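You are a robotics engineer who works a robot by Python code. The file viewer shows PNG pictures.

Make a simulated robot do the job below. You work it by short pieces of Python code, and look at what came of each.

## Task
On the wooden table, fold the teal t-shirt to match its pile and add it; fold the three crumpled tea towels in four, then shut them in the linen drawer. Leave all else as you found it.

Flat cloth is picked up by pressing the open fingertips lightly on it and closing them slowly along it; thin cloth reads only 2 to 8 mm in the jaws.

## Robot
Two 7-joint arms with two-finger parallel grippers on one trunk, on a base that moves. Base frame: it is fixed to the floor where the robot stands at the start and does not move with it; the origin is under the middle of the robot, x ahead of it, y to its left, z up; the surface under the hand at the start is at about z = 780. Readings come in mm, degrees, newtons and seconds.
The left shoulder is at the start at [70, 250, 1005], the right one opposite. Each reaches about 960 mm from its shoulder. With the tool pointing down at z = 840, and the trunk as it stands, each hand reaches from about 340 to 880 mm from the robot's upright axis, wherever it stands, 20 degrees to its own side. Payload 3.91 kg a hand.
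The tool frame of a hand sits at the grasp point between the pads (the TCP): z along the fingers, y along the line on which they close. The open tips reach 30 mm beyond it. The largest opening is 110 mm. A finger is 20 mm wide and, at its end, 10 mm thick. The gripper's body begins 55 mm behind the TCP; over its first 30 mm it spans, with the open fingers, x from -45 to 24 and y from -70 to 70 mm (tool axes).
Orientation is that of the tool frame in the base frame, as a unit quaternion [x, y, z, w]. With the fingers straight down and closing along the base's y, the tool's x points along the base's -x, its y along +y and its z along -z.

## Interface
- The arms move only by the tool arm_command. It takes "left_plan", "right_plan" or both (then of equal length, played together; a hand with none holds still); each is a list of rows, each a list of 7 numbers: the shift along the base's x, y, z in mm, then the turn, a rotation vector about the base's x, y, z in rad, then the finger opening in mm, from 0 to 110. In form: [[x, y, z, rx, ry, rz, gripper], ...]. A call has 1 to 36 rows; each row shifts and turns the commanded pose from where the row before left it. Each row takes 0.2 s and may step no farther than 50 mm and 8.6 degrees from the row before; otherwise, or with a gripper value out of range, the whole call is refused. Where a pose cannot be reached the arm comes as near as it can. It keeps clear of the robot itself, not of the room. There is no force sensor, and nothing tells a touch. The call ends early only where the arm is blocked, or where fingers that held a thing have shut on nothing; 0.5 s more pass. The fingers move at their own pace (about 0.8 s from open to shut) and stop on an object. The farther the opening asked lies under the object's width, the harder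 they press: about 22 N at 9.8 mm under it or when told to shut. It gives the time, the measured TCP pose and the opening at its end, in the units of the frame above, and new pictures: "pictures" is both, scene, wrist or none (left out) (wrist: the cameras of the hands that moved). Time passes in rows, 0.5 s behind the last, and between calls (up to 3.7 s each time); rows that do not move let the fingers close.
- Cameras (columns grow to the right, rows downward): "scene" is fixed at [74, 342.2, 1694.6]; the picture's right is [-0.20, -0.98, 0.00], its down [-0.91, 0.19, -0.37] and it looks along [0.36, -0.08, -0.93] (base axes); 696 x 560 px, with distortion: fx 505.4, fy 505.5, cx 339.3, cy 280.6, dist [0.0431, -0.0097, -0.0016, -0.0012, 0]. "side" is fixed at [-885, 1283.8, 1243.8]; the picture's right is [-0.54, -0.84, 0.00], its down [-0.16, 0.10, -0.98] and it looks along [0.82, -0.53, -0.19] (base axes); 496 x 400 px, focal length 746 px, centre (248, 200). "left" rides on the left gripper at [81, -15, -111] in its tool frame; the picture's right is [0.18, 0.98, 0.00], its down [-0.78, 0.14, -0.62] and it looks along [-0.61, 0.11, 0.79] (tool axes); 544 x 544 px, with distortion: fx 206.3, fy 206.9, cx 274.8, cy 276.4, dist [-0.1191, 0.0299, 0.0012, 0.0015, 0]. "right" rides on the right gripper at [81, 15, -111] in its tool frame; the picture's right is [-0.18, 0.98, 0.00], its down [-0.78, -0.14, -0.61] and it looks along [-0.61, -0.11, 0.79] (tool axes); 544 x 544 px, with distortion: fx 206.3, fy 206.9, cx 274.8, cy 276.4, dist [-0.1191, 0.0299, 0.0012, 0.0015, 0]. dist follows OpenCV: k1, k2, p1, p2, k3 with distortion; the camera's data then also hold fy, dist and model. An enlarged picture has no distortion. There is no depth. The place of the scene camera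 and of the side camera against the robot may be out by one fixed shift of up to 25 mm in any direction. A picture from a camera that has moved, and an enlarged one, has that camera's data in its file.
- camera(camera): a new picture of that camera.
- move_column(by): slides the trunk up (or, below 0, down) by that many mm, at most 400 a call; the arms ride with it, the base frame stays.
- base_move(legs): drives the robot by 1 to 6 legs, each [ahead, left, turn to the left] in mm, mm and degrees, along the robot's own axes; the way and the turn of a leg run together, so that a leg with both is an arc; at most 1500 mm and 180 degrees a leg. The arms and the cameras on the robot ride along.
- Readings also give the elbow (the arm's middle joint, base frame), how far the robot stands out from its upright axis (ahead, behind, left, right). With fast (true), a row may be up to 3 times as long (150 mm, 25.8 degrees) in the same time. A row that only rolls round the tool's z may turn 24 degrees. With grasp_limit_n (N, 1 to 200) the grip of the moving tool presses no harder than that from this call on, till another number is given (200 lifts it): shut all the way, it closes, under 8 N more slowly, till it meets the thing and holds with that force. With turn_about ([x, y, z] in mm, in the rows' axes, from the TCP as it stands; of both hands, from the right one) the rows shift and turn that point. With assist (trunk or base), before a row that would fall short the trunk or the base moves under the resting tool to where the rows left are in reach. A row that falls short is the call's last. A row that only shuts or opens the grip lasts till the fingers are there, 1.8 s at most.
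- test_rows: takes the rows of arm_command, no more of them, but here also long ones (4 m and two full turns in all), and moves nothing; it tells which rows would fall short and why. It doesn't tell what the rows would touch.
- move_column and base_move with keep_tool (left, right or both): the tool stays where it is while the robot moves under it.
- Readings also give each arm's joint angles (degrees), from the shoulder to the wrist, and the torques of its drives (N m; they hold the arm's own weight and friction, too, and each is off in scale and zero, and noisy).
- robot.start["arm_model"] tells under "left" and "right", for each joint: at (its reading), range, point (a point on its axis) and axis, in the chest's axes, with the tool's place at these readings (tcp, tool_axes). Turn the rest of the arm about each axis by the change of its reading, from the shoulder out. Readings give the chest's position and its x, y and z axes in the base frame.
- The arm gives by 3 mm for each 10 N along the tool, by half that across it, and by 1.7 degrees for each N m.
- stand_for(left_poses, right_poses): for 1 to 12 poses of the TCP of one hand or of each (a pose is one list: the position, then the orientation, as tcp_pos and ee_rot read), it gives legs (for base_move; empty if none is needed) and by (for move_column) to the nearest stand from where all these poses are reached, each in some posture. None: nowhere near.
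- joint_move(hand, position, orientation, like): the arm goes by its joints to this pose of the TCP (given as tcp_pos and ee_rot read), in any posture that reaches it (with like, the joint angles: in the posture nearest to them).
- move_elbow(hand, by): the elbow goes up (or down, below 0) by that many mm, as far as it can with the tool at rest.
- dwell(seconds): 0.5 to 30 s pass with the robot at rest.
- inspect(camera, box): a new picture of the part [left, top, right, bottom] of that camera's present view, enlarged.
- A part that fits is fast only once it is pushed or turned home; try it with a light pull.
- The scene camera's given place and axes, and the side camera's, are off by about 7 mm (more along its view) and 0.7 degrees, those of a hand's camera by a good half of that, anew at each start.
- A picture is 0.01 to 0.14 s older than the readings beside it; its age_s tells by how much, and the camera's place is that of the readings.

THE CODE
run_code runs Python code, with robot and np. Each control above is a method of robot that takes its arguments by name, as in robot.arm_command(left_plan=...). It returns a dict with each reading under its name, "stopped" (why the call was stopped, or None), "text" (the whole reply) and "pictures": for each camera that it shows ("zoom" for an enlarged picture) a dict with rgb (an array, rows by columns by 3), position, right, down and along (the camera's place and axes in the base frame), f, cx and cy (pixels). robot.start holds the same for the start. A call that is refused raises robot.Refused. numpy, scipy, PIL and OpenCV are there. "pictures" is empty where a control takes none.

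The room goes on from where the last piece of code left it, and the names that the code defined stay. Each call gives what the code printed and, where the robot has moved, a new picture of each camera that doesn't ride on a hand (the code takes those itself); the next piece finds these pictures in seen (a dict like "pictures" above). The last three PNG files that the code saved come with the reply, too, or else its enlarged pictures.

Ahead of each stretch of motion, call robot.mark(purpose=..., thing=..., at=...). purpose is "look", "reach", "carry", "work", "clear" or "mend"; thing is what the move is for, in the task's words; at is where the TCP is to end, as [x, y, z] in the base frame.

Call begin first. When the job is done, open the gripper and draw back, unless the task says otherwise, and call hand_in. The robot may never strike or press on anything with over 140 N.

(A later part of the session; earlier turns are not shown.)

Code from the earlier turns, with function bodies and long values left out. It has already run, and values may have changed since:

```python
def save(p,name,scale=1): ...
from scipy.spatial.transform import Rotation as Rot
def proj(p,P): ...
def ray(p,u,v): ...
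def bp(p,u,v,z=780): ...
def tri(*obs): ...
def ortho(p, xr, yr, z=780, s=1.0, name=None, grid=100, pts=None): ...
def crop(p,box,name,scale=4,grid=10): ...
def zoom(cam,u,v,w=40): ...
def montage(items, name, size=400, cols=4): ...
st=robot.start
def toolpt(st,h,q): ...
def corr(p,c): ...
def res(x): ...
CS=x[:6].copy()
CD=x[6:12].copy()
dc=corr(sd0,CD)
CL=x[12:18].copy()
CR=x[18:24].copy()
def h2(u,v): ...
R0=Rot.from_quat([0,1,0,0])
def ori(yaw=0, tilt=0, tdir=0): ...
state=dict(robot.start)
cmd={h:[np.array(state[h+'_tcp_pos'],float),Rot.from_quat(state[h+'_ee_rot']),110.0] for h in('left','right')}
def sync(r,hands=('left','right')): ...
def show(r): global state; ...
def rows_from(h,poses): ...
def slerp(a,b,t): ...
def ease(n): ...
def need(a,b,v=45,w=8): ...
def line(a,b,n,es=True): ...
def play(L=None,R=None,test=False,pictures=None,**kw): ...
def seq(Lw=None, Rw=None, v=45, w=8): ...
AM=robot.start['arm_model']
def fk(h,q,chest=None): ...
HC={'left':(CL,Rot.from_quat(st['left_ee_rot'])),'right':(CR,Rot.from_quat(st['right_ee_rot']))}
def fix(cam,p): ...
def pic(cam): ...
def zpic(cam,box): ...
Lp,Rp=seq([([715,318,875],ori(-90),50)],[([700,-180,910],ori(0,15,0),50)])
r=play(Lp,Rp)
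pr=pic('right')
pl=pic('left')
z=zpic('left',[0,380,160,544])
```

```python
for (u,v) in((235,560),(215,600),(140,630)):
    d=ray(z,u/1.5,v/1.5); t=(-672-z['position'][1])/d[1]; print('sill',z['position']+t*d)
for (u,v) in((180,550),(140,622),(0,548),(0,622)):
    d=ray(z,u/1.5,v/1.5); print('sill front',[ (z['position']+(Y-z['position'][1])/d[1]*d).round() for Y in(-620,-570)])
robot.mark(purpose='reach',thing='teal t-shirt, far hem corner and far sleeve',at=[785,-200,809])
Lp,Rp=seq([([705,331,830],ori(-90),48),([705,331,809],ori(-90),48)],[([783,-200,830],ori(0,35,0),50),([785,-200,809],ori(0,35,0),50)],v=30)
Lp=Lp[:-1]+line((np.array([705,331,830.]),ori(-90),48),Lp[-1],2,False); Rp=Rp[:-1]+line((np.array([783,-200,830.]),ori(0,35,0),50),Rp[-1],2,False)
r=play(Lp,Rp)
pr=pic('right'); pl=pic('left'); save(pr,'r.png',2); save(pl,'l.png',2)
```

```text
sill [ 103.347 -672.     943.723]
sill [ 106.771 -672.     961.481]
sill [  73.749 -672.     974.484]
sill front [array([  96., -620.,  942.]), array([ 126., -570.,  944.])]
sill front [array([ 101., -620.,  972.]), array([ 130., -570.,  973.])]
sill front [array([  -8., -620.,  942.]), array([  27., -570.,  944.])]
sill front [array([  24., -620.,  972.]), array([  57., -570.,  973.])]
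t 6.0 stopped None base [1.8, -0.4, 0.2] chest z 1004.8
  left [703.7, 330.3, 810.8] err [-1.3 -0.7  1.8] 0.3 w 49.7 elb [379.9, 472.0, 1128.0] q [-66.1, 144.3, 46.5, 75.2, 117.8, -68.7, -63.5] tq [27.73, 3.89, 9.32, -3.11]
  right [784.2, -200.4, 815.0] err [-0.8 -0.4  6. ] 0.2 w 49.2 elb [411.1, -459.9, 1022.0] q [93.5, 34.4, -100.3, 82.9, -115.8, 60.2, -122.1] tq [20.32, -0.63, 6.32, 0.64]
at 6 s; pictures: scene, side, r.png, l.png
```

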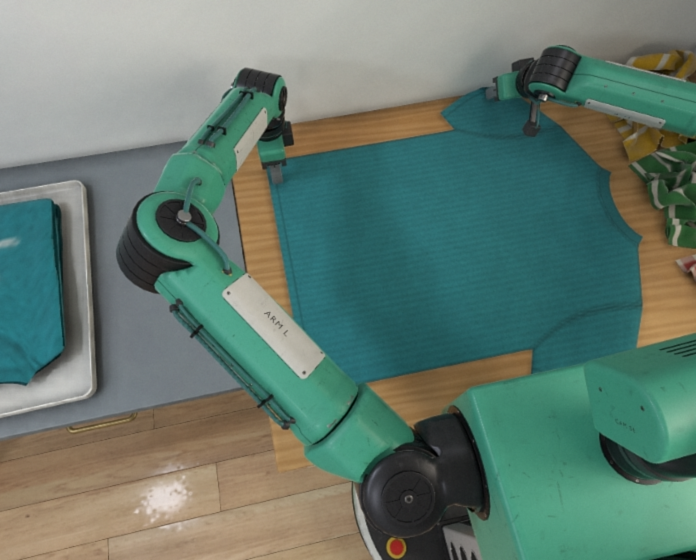

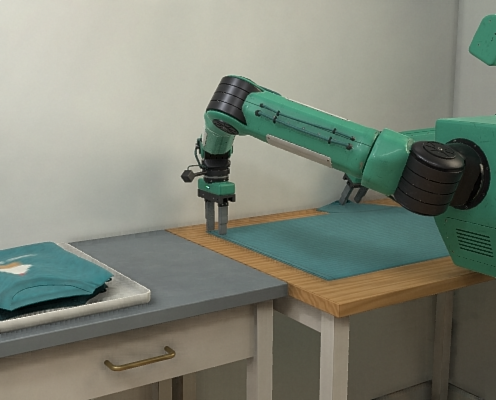

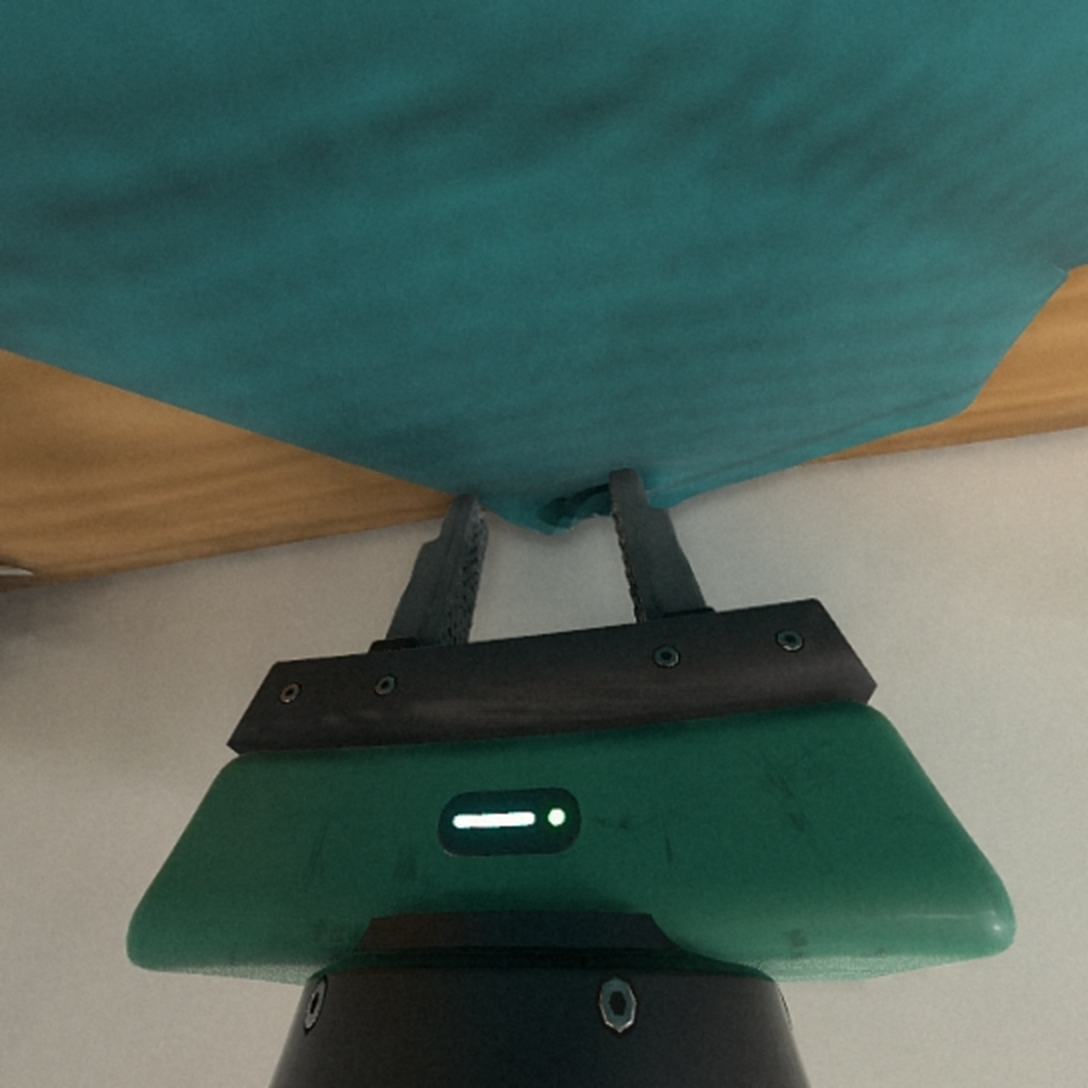

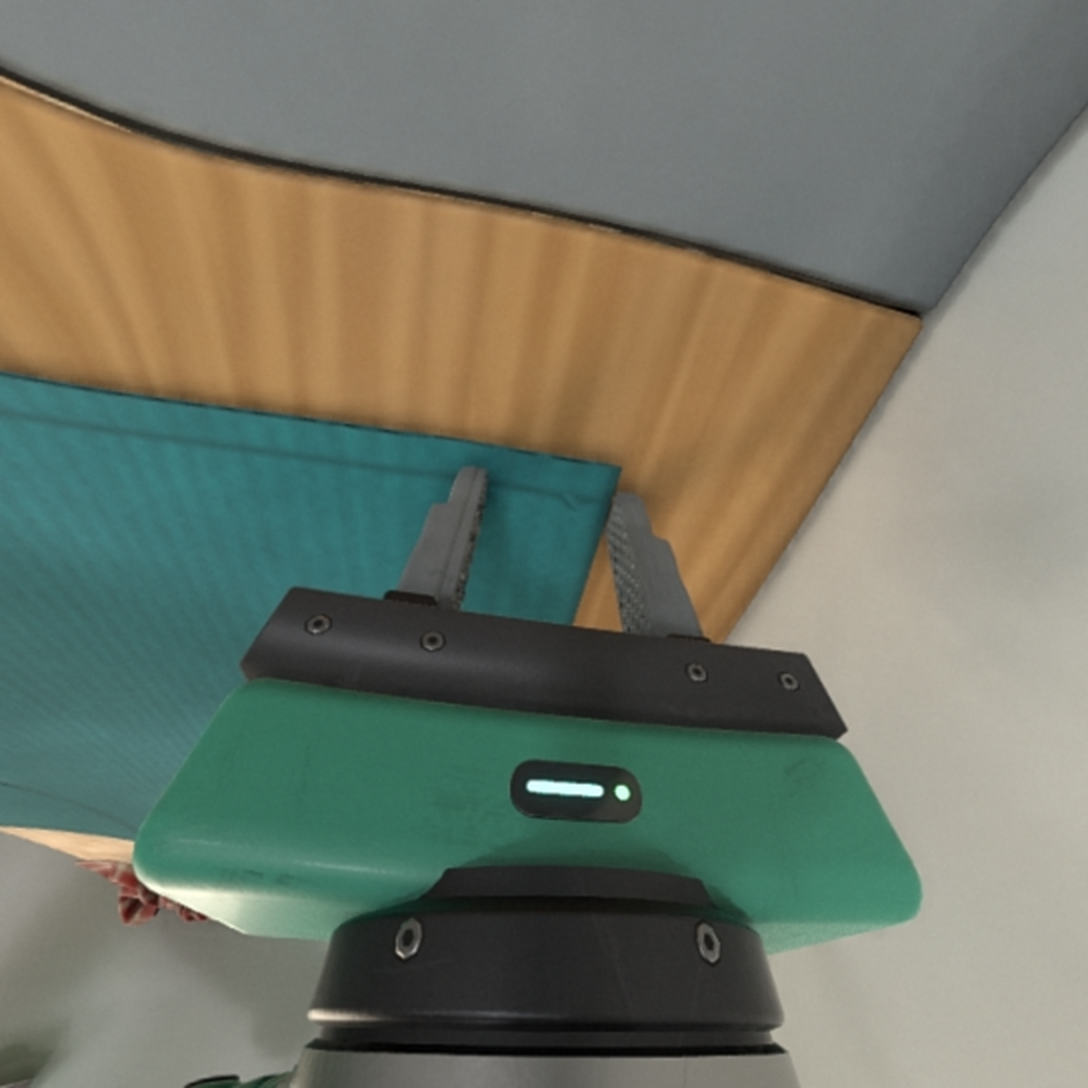

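```python
robot.mark(purpose='work',thing='teal t-shirt: pinch the far side',at=[785,-200,811])
gs=[42,34,26,18,12,0,0]
Lp=[(np.array([705-(48-g)*0.4,331,807.]),ori(-90),g) for g in gs]
Rp=[(np.array([785,-200,811.]),ori(0,35,0),g) for g in gs]
r=play(Lp,Rp)
pr=pic('right'); pl=pic('left'); 
save(zpic('right',[170,160,380,340]),'r.png',1.5); save(zpic('left',[170,160,380,340]),'l.png',1.5)
```

```text
t 7.9 stopped None base [1.8, -0.4, 0.2] chest z 1004.5
  left [684.4, 329.9, 810.1] err [-1.4 -1.1  3.1] 0.5 w 4.3 elb [369.0, 484.0, 1132.9] q [-64.2, 142.2, 45.6, 80.2, 116.6, -67.4, -61.0] tq [24.21, 3.98, 8.06, -2.85]
  right [784.2, -200.4, 815.2] err [-0.8 -0.4  4.2] 0.3 w 4.6 elb [411.1, -459.9, 1022.0] q [93.5, 34.4, -100.1, 82.7, -115.3, 60.3, -122.6] tq [23.97, 0.8, 7.55, -1.42]
at 8 s; pictures: scene, side, r.png, l.png
```

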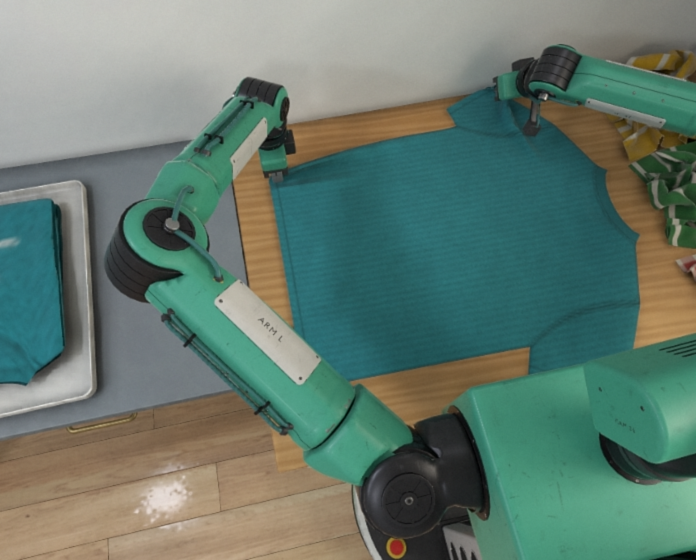

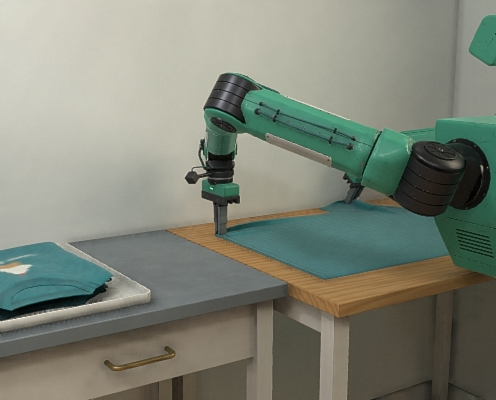

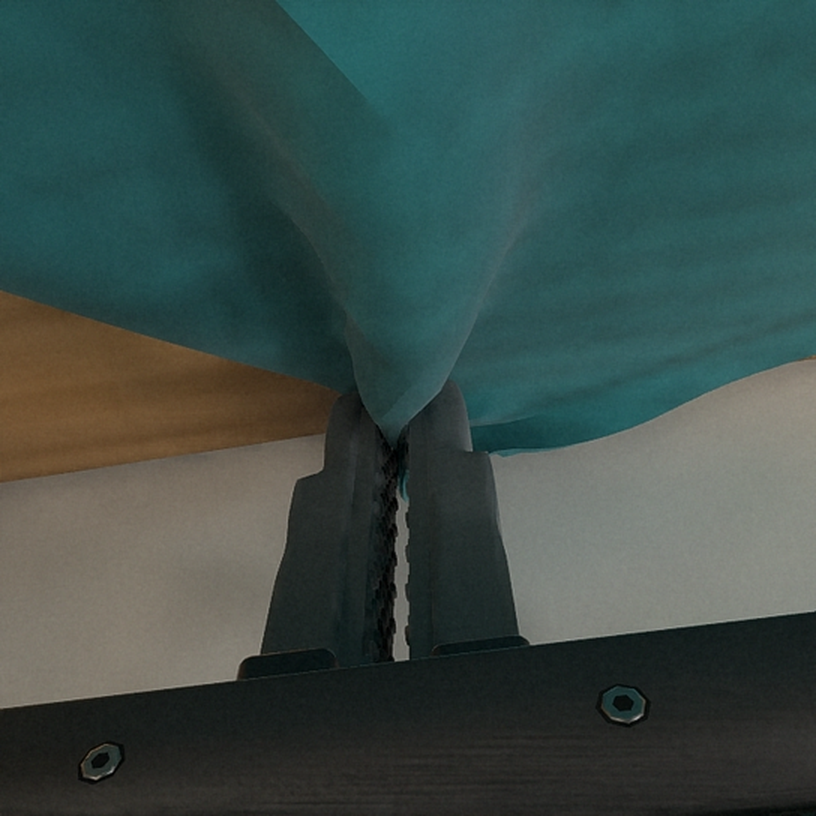

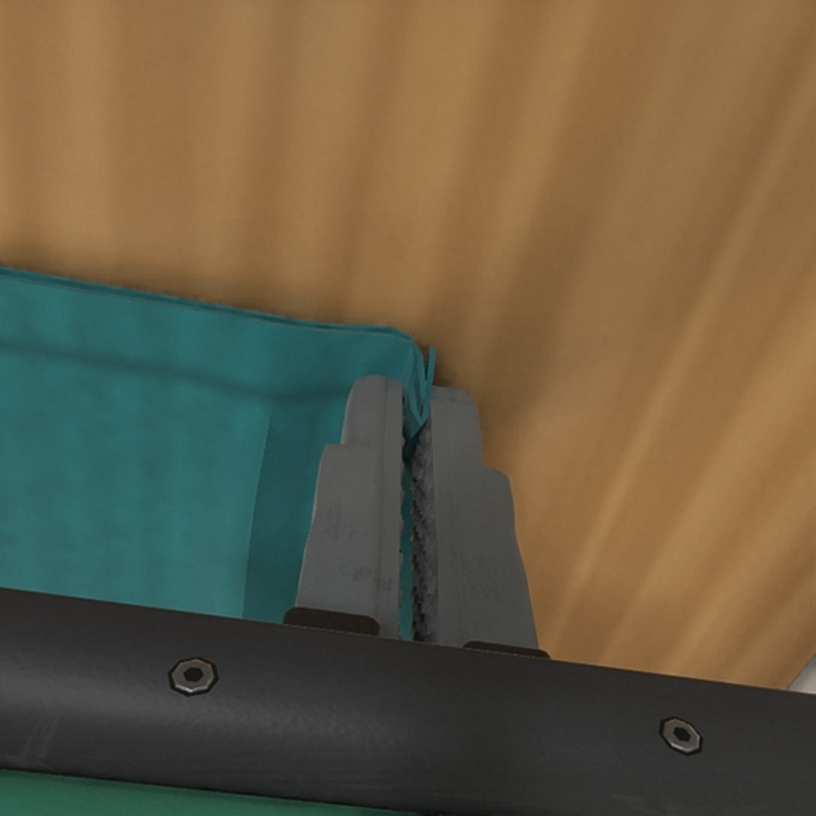

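```python
def tp(tip,Rr,g=0): return (np.asarray(tip,float)-Rr.apply([0,0,30]),Rr,g)
def tipof(h): return cmd[h][0]+cmd[h][1].apply([0,0,30])
def arcL(th):
    s=th/180
    return tp([615+69*np.cos(np.radians(th)),331,781+s*14+52*np.sin(np.radians(th))],ori(-90,40*s,0))
def arcR(th):
    s=th/180
    return tp([626+176*np.cos(np.radians(th)),-200,791+s*12+140*np.sin(np.radians(th))],ori(0,35+15*s,0))
print(tipof('left'),tipof('right'))
ths=np.linspace(0,95,11)[1:]
Lp=[arcL(t) for t in ths]; Rp=[arcR(t) for t in ths]
r=play(Lp,Rp,test=True)
robot.mark(purpose='work',thing='teal t-shirt: fold the far side in',at=Rp[-1][0].tolist())
r=play(Lp,Rp)
def base(legs,keep=None):
    a={'keep_tool':keep} if keep else {}
    r=robot.base_move(legs=legs,**a)
    if keep is None: sync(r)
    elif keep!='both': sync(r,[h for h in('left','right') if h!=keep])
    show(r); return r
if r['left_gripper_width']>2 and r['right_gripper_width']>2 and not r['stopped']:
    r=base([[-200,80,0]],'both')
```

```text
[685.8 331.  777. ] [ 802.207 -200.     786.425]
every row is in reach
t 10.4 stopped None base [1.8, -0.4, 0.2] chest z 1003.2
  left [597.3, 329.5, 869.7] err [-0.9 -1.5  1.5] 0.4 w 4.1 elb [262.1, 557.0, 1174.9] q [-44.8, 128.1, 38.1, 111.8, 93.2, -54.7, -38.0] tq [19.89, 8.65, 10.26, -3.14]
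  right [589.4, -200.8, 959.9] err [-0.8 -0.8  1.1] 0.2 w 4.6 elb [324.2, -547.0, 1092.0] q [109.5, 50.7, -96.3, 123.2, -116.2, 78.3, -104.0] tq [18.09, -2.42, 9.48, -2.74]
t 14.5 stopped None base [-154.6, 59.5, -0.2] chest z 1004.4
  left [597.3, 328.0, 869.7] err [-0.9 -3.   1.5] 0.3 w 4.1 elb [226.1, 518.9, 1159.9] q [-60.7, 146.4, 48.3, 82.4, 103.9, -54.3, -48.1] tq [27.87, 3.62, 9.96, -3.98]
  right [588.2, -202.6, 960.0] err [-2.  -2.6  1.2] 0.2 w 4.6 elb [197.1, -467.0, 1078.0] q [105.3, 46.6, -96.9, 96.1, -113.5, 65.9, -124.5] tq [24.4, -1.44, 10.94, -2.17]
at 14 s; pictures: scene, side
```

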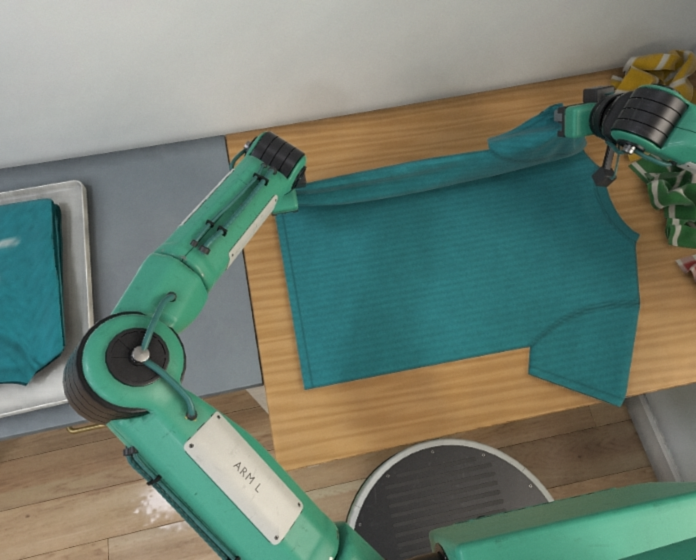

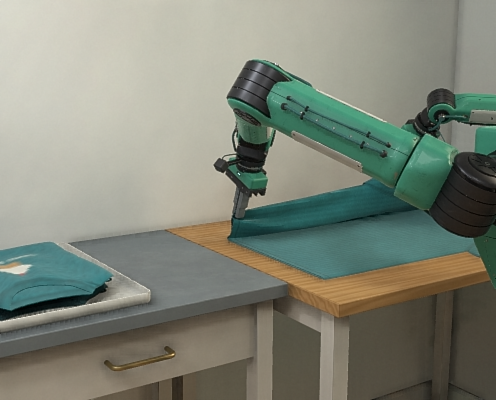

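```python
print(r['text'][:400])
ps=pic('scene'); ortho(ps,(50,850),(-500,450),z=782,name='o1.png',s=1.5,grid=50)
save(pic('left'),'l.png',1.5); save(pic('right'),'r.png',1.5)
```

```text
clock: 14.5
left_tcp_pos: [597.3, 328.0, 869.7]
left_ee_rot: [0.697, 0.694, 0.128, 0.13]
left_gripper_width: 4.1
left_joint angles: [-60.7, 146.4, 48.3, 82.4, 103.9, -54.3, -48.1]
left_joint torques: [27.87, 3.62, 9.96, -3.98, -0.15, 0.22, -0.1]
left_elbow: [226.1, 518.9, 1159.9]
right_tcp_pos: [588.2, -202.6, 960.0]
right_ee_rot: [0.0, 0.931, -0.001, 0.365]
right_gripper_width: 4.6
right_joint an
at 15 s; pictures: o1.png, l.png, r.png
```

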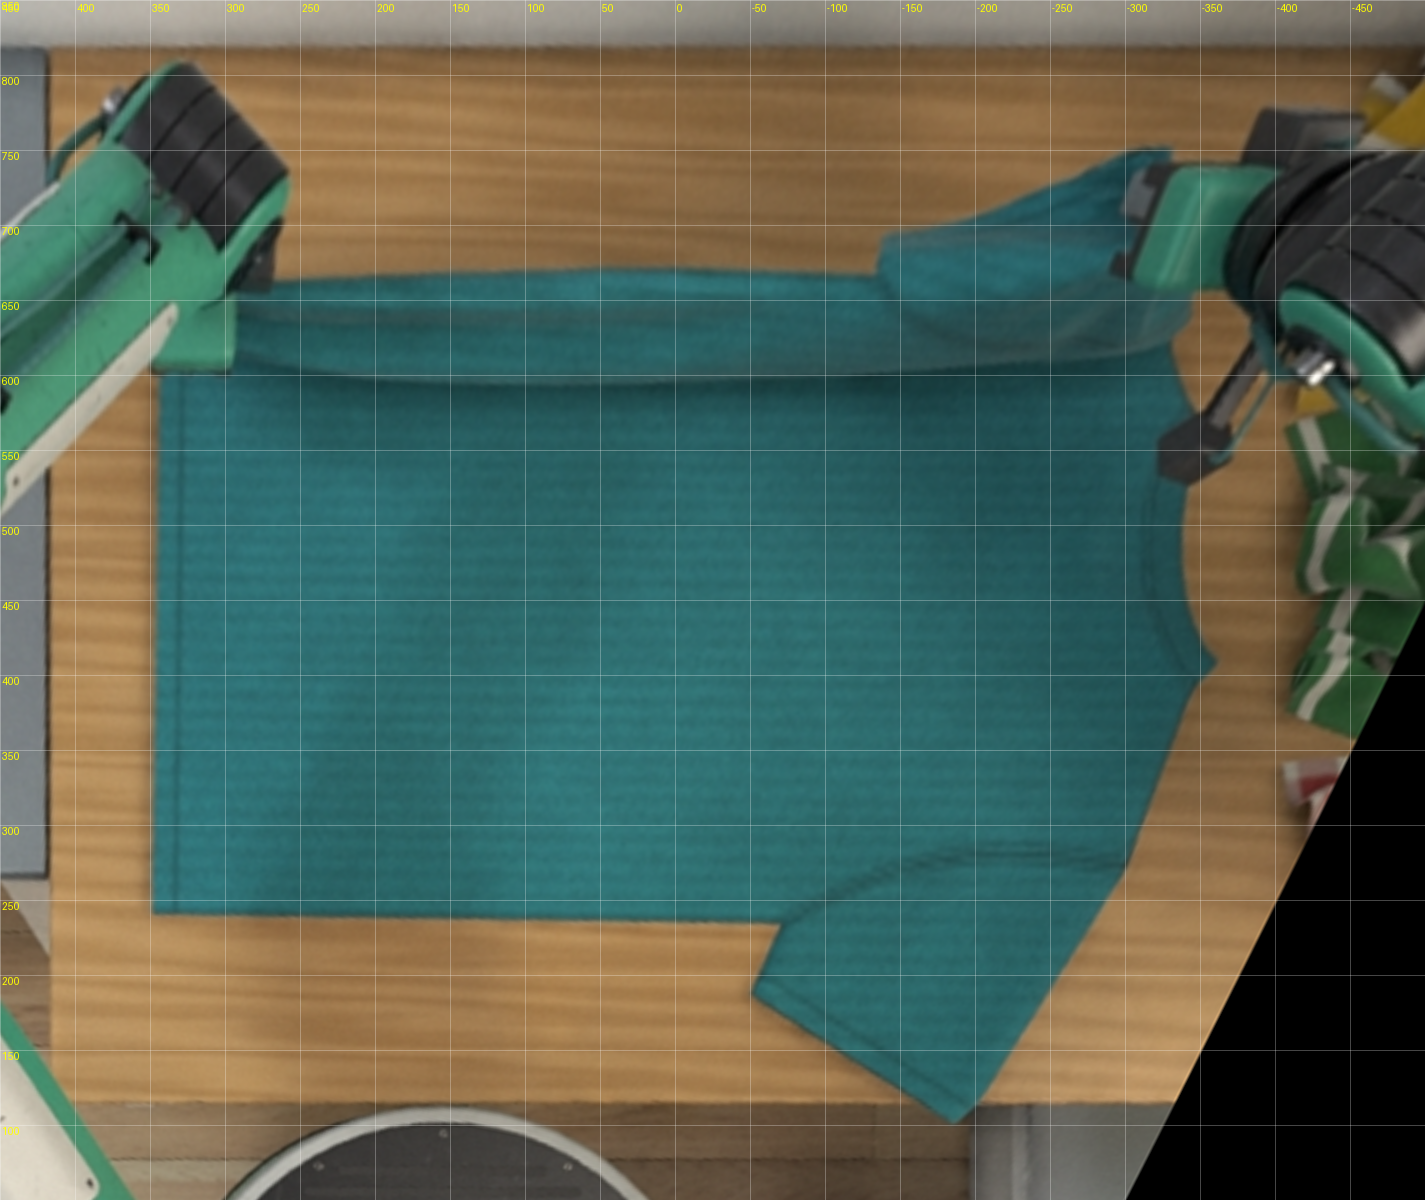

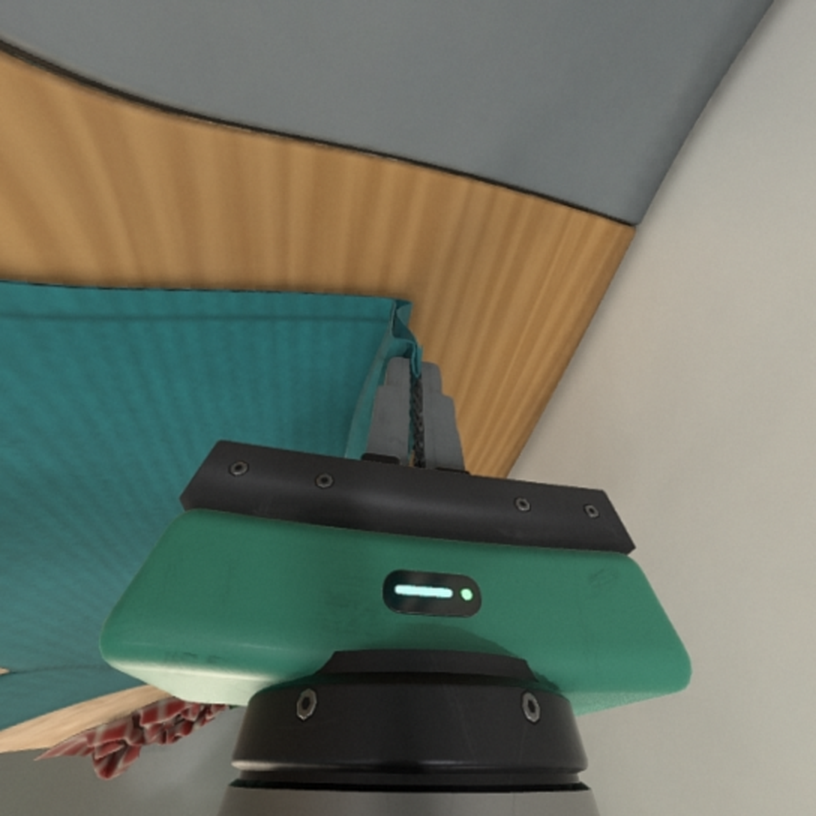

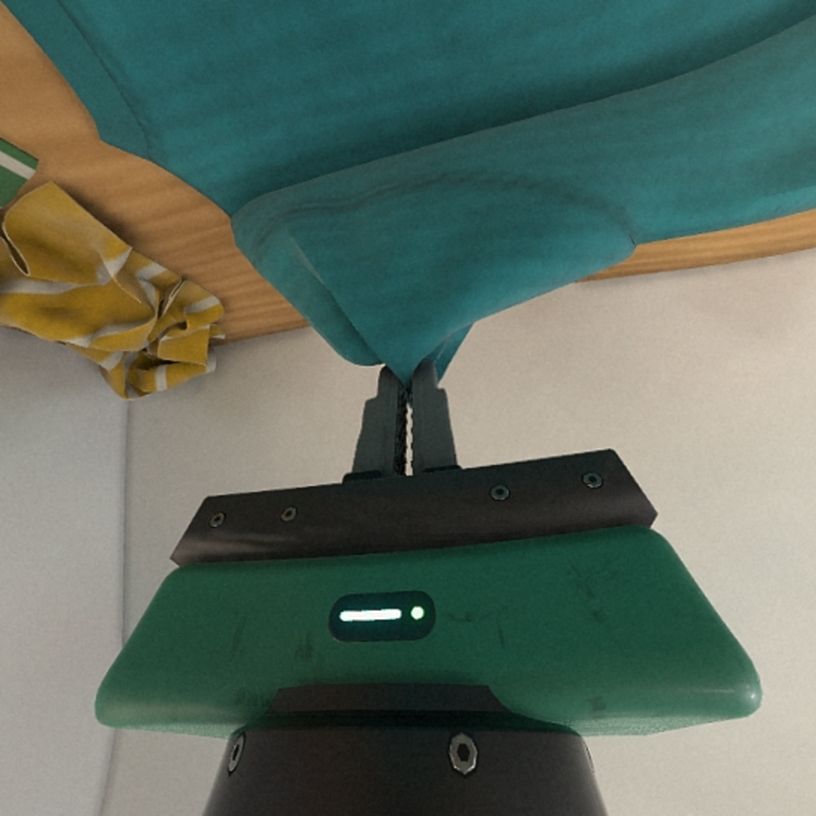

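```python
def arcL(th):
    s=th/180; b=(th-95)/85
    return tp([615+69*np.cos(np.radians(th))+9*b,331,781+s*16+52*np.sin(np.radians(th))],ori(-90,40*s,0))
def arcR(th):
    s=th/180
    return tp([626+176*np.cos(np.radians(th)),-200+3*(th-95)/85,791+s*14+140*np.sin(np.radians(th))],ori(0,35+15*s,0))
ths=95+85*ease(10)
Lp=[arcL(t) for t in ths]; Rp=[arcR(t) for t in ths]
r=play(Lp,Rp,test=True)
robot.mark(purpose='work',thing='teal t-shirt: fold the far side in',at=Rp[-1][0].tolist())
r=play(Lp,Rp)
ps=pic('scene'); ortho(ps,(50,850),(-500,450),z=785,name='o1.png',s=1.5,grid=50)
save(pic('left'),'l.png',1.5); save(pic('right'),'r.png',1.5)
```

```text
every row is in reach
t 17.2 stopped None base [-154.5, 59.5, -0.2] chest z 1003.6
  left [534.5, 327.7, 821.7] err [-1.2 -3.3  1.7] 0.6 w 4.1 elb [192.0, 561.0, 1160.0] q [-57.2, 139.3, 39.4, 107.1, 59.4, -40.9, -6.9] tq [24.37, 4.57, 9.33, -2.63]
  right [425.3, -199.7, 825.2] err [-1.7 -2.7  0.9] 0.6 w 4.6 elb [126.1, -530.9, 1012.0] q [93.6, 61.3, -103.9, 130.0, -145.9, 68.1, -96.7] tq [16.59, 0.35, 8.68, 0.05]
at 18 s; pictures: scene, side, o1.png, l.png, r.png
```

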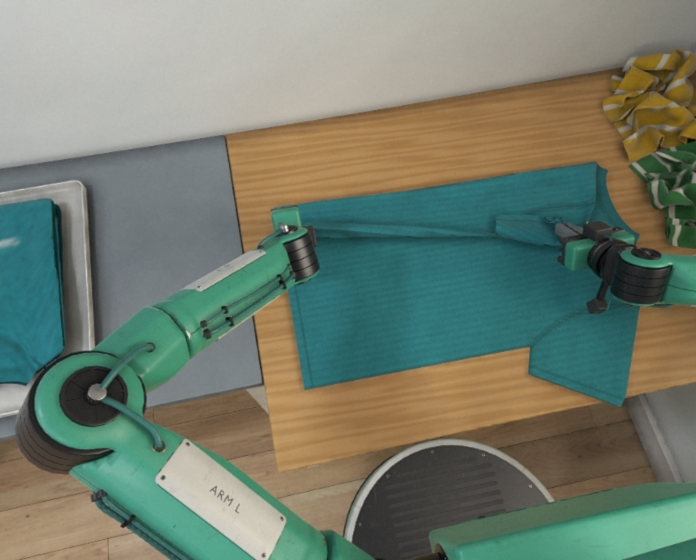

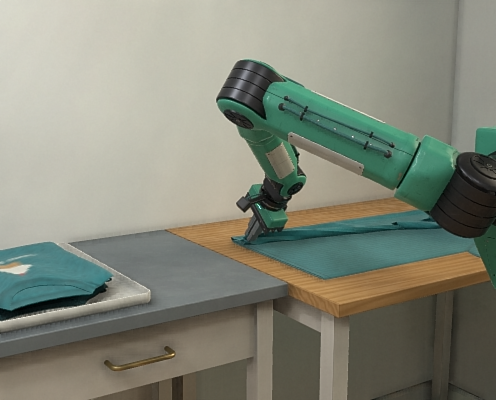

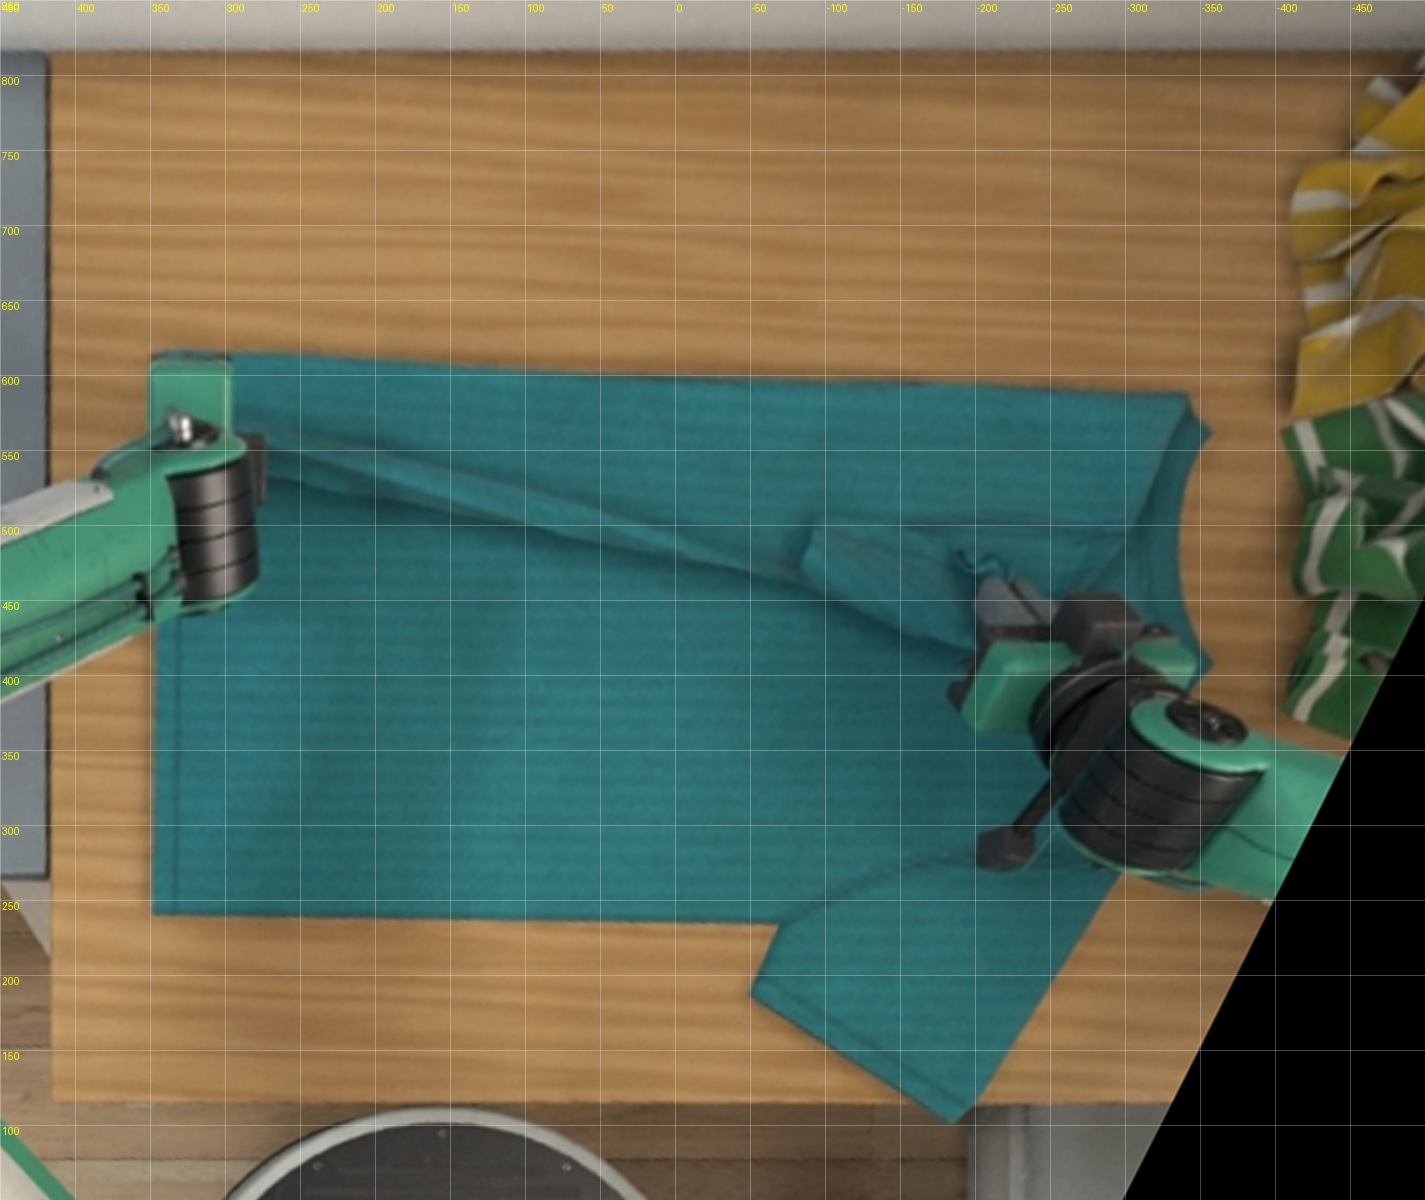

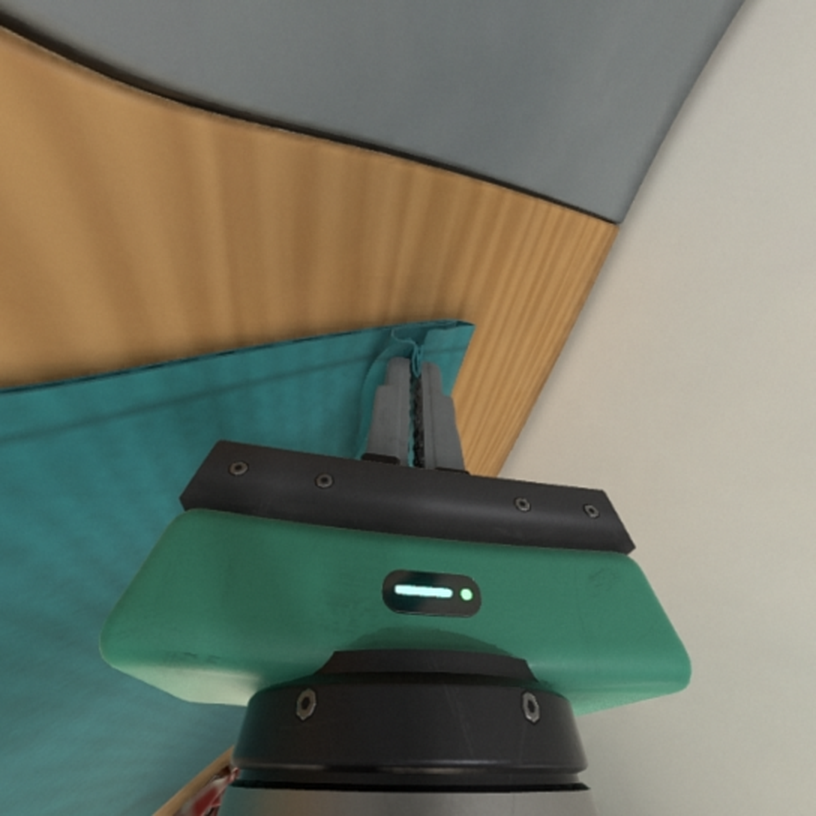

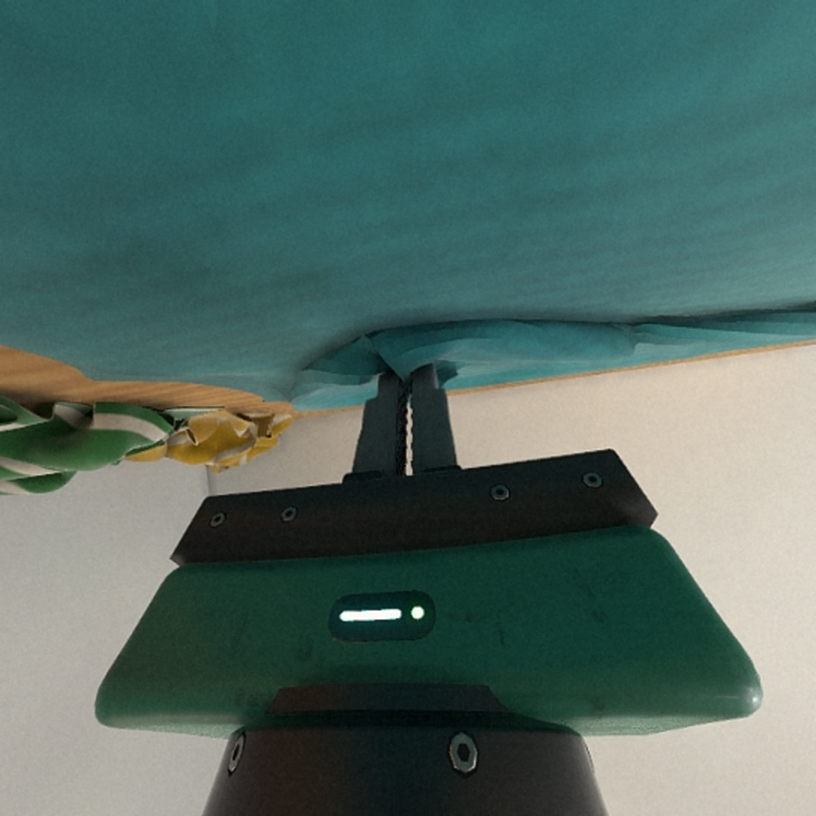

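```python
from scipy.interpolate import CubicSpline, PchipInterpolator
def spline(h,keys,n,es=True,param=None):
    # smooth path through keys (pos,Rot,grip) from the commanded pose
    K=[cmd[h]]+list(keys); P=np.array([np.asarray(k[0],float) for k in K])
    if param is None:
        d=[max(np.linalg.norm(P[i+1]-P[i]),np.degrees((K[i+1][1]*K[i][1].inv()).magnitude())*5.5,1) for i in range(len(K)-1)]
        param=np.r_[0,np.cumsum(d)]
    param=np.asarray(param,float); param=param/param[-1]
    f=PchipInterpolator(param,P,axis=0); ts=ease(n) if es else np.arange(1,n+1)/n
    out=[]
    for t in ts:
        i=min(max(np.searchsorted(param,t)-1,0),len(K)-2); s=(t-param[i])/(param[i+1]-param[i])
        out.append((f(t),slerp(K[i][1],K[i+1][1],s),K[i][2]+(K[i+1][2]-K[i][2])*s))
    return out
def maxstep(h,X):
    r=np.array(rows_from(h,X)); return round(np.linalg.norm(r[:,:3],axis=1).max(),1),round(np.degrees(np.linalg.norm(r[:,3:6],axis=1)).max(),1)
par=[0,1,2,3,4]
Lp=spline('left',[tp([600,331,833],ori(-90,30,0)),tp([648,331,835],ori(-90,20,0)),tp([612,331,832],ori(-90,32,0)),tp([578,331,797],ori(-90,40,0))],17,param=par)
Rp=spline('right',[tp([545,-198,915],ori(0,46,0)),tp([670,-200,935],ori(0,42,0)),tp([575,-199,905],ori(0,48,0)),tp([505,-197,808],ori(0,52,0))],17,param=par)
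print(maxstep('left',Lp),maxstep('right',Rp))
r=play(Lp,Rp,test=True)
robot.mark(purpose='mend',thing='teal t-shirt: move the far crease out to the width of the pile',at=Rp[-1][0].tolist())
r=play(Lp,Rp)
ps=pic('scene'); ortho(ps,(50,850),(-500,450),z=785,name='o1.png',s=1.5,grid=50)
```

```text
(np.float64(17.7), np.float64(3.0)) (np.float64(42.2), np.float64(1.5))
left hand would fall short: row 8 (row 8: joint 1, 2 at its end (1 is at the shoulder); short by 11.0 mm and 3.0 degrees; another posture of the arm reaches the last pose; with assist the robot looks for a place from which the rows are in reach)
t 20.2 stopped None base [-154.5, 59.4, -0.2] chest z 1004.6
  left [624.3, 328.3, 864.0] err [65.6 -2.7 44. ] 16.1 w 4.1 elb [237.8, 518.9, 1133.9] q [-65.9, 146.2, 54.3, 78.1, 98.6, -55.0, -48.5] tq [28.54, 3.49, 10.32, -3.22]
  right [643.6, -202.1, 958.3] err [162.2  -5.1 131.8] 9.5 w 4.3 elb [225.0, -437.0, 1077.1] q [103.6, 40.9, -96.7, 83.9, -111.1, 62.8, -130.9] tq [26.5, -1.92, 10.86, -2.53]
at 20 s; pictures: scene, side, o1.png
```

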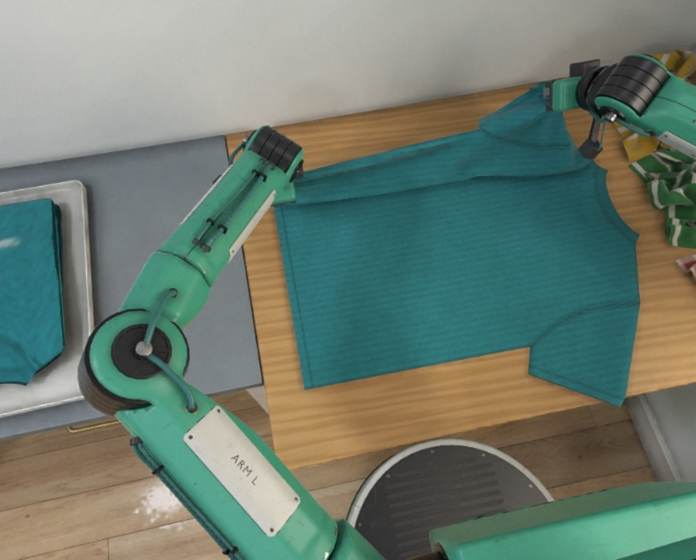

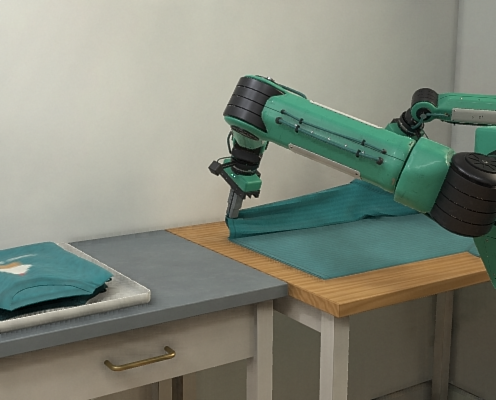

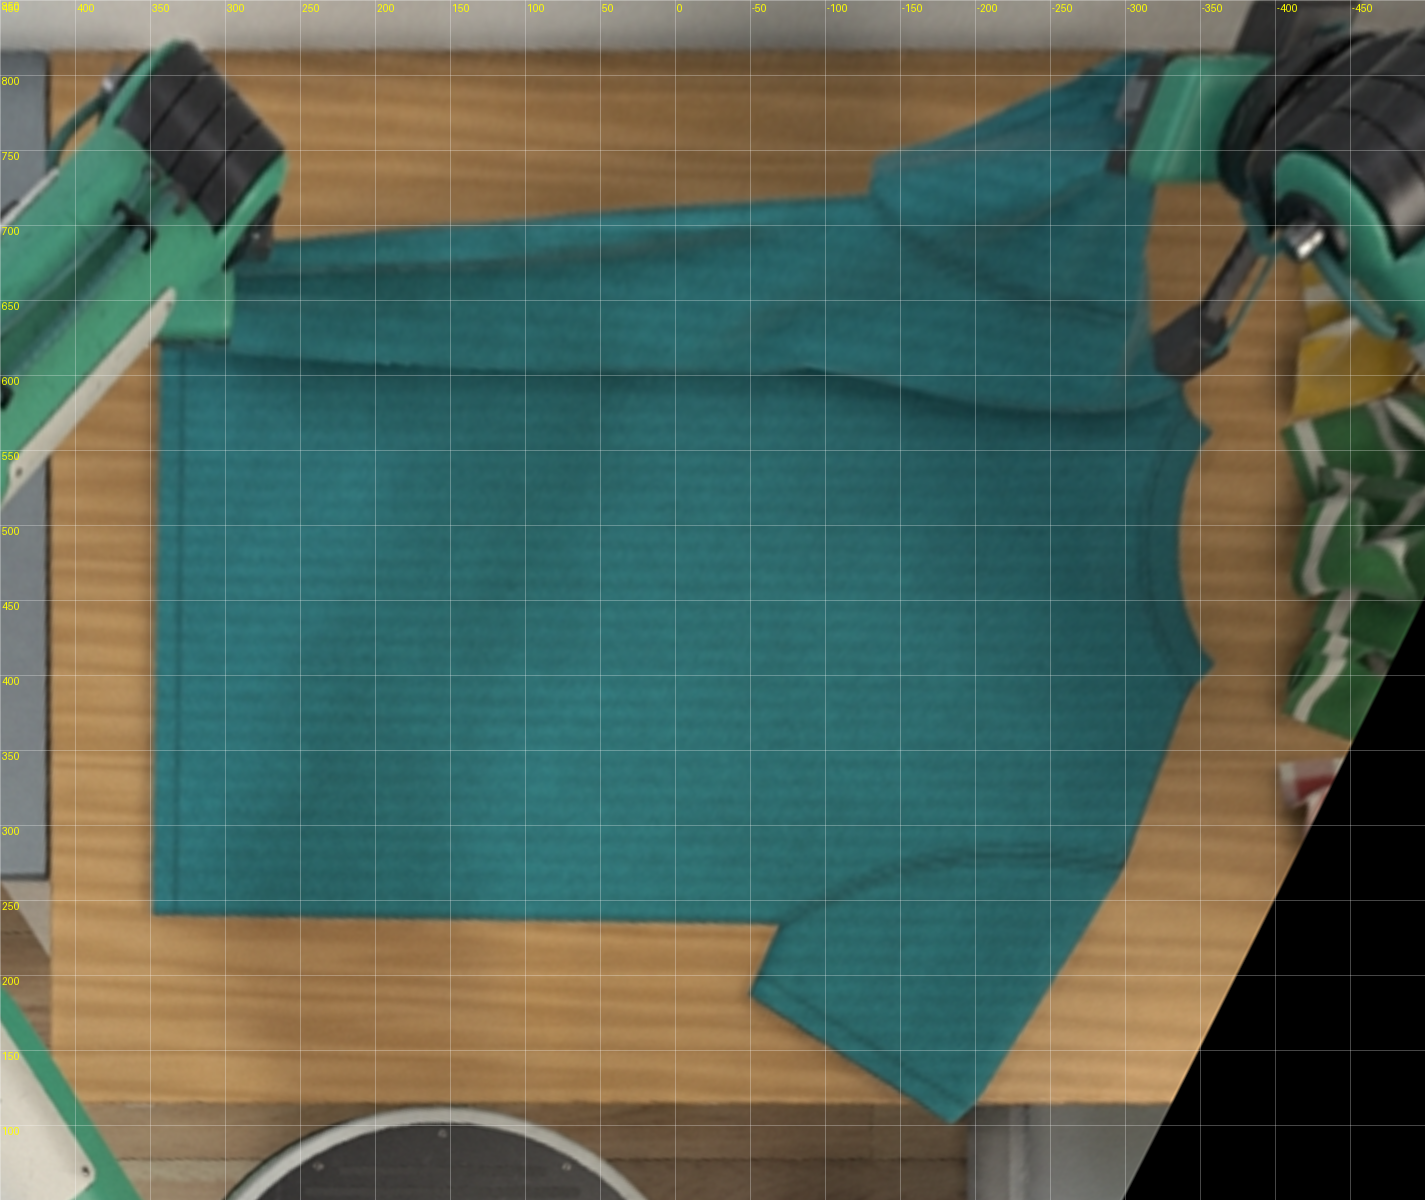

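```python
print(r['text'][-600:])
sync(r)
def play(L=None,R=None,test=False,pictures=None,check=True,**kw):
    n=max(len(L or []),len(R or []))
    P={}
    for h,X in(('left',L),('right',R)):
        if X: P[h]=list(X)+[X[-1]]*(n-len(X))
    if test or check:
        tk={k:v for k,v in kw.items() if k in ()}
        r=robot.test_rows(**{h+'_plan':rows_from(h,P[h][:36]) for h in P})
        if test: print(r['text']); return r
        if 'every row is in reach' not in r['text']: raise RuntimeError(r['text'])
    for i in range(0,n,36):
        a={h+'_plan':rows_from(h,P[h][i:i+36]) for h in P}
        if pictures and i+36>=n: a['pictures']=pictures
        r=robot.arm_command(**a,**kw)
        for h in P:
            q=P[h][i:i+36][-1]; cmd[h]=[np.asarray(q[0],float),q[1],q[2]]
        if r['stopped'] or any(np.linalg.norm(np.array(r[h+'_tcp_pos'])-cmd[h][0])>15 for h in P):
            show(r); print([l for l in r['text'].split('\n') if not any(l.startswith(k) for k in('left_','right_','chest','clock','trunk','robot x','stands'))]); sync(r,P.keys()); raise RuntimeError('ended early')
    show(r); return r
Lp,Rp=seq([tp([634,329,860],ori(-90,32,0))],[tp([690,-200,962],ori(0,42,0))],v=15,w=3)
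robot.mark(purpose='mend',thing='teal t-shirt: move the far crease out to the width of the pile',at=Rp[-1][0].tolist())
r=play(Lp,Rp)
ps=pic('scene'); ortho(ps,(50,850),(-500,450),z=785,name='o1.png',s=1.5,grid=50)
save(pic('left'),'l.png',1.5); save(pic('right'),'r.png',1.5)
```

```text
932, -0.001, 0.362]
right_gripper_width: 4.3
right_joint angles: [103.6, 40.9, -96.7, 83.9, -111.1, 62.8, -130.9]
right_joint torques: [26.5, -1.92, 10.86, -2.53, -0.55, -0.19, 0.06]
right_elbow: [225.0, -437.0, 1077.1]
left joints allow a turn about the tool's z of: [120.0, -220.0]
right joints allow a turn about the tool's z of: [340.0, -40.0]
trunk travel left (down, up): [-440.0, 500.0]
robot x, y, heading: [-154.5, 59.4, -0.2]
stands out: [820.0, 290.0, 540.0, 570.0]
chest position: [-145.9, 61.3, 1004.6]
chest axes: [[1.0, -0.0041, -0.0047], [0.0041, 1.0, 0.0001], [0.0047, -0.0002, 1.0]]
t 21.5 stopped None base [-154.5, 59.5, -0.2] chest z 1004.6
  left [618.4, 328.4, 885.0] err [ 0.3 -0.6 -0.4] 0.3 w 4.1 elb [221.0, 532.1, 1151.0] q [-61.9, 144.1, 51.8, 85.1, 89.7, -49.5, -39.6] tq [28.0, 3.84, 9.77, -3.24]
  right [670.8, -200.2, 984.1] err [ 0.9 -0.2 -0.2] 0.4 w 4.3 elb [238.9, -415.0, 1086.0] q [104.5, 36.9, -95.4, 76.0, -108.0, 63.7, -135.6] tq [27.84, -1.64, 10.83, -2.54]
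at 22 s; pictures: scene, side, o1.png, l.png, r.png
```

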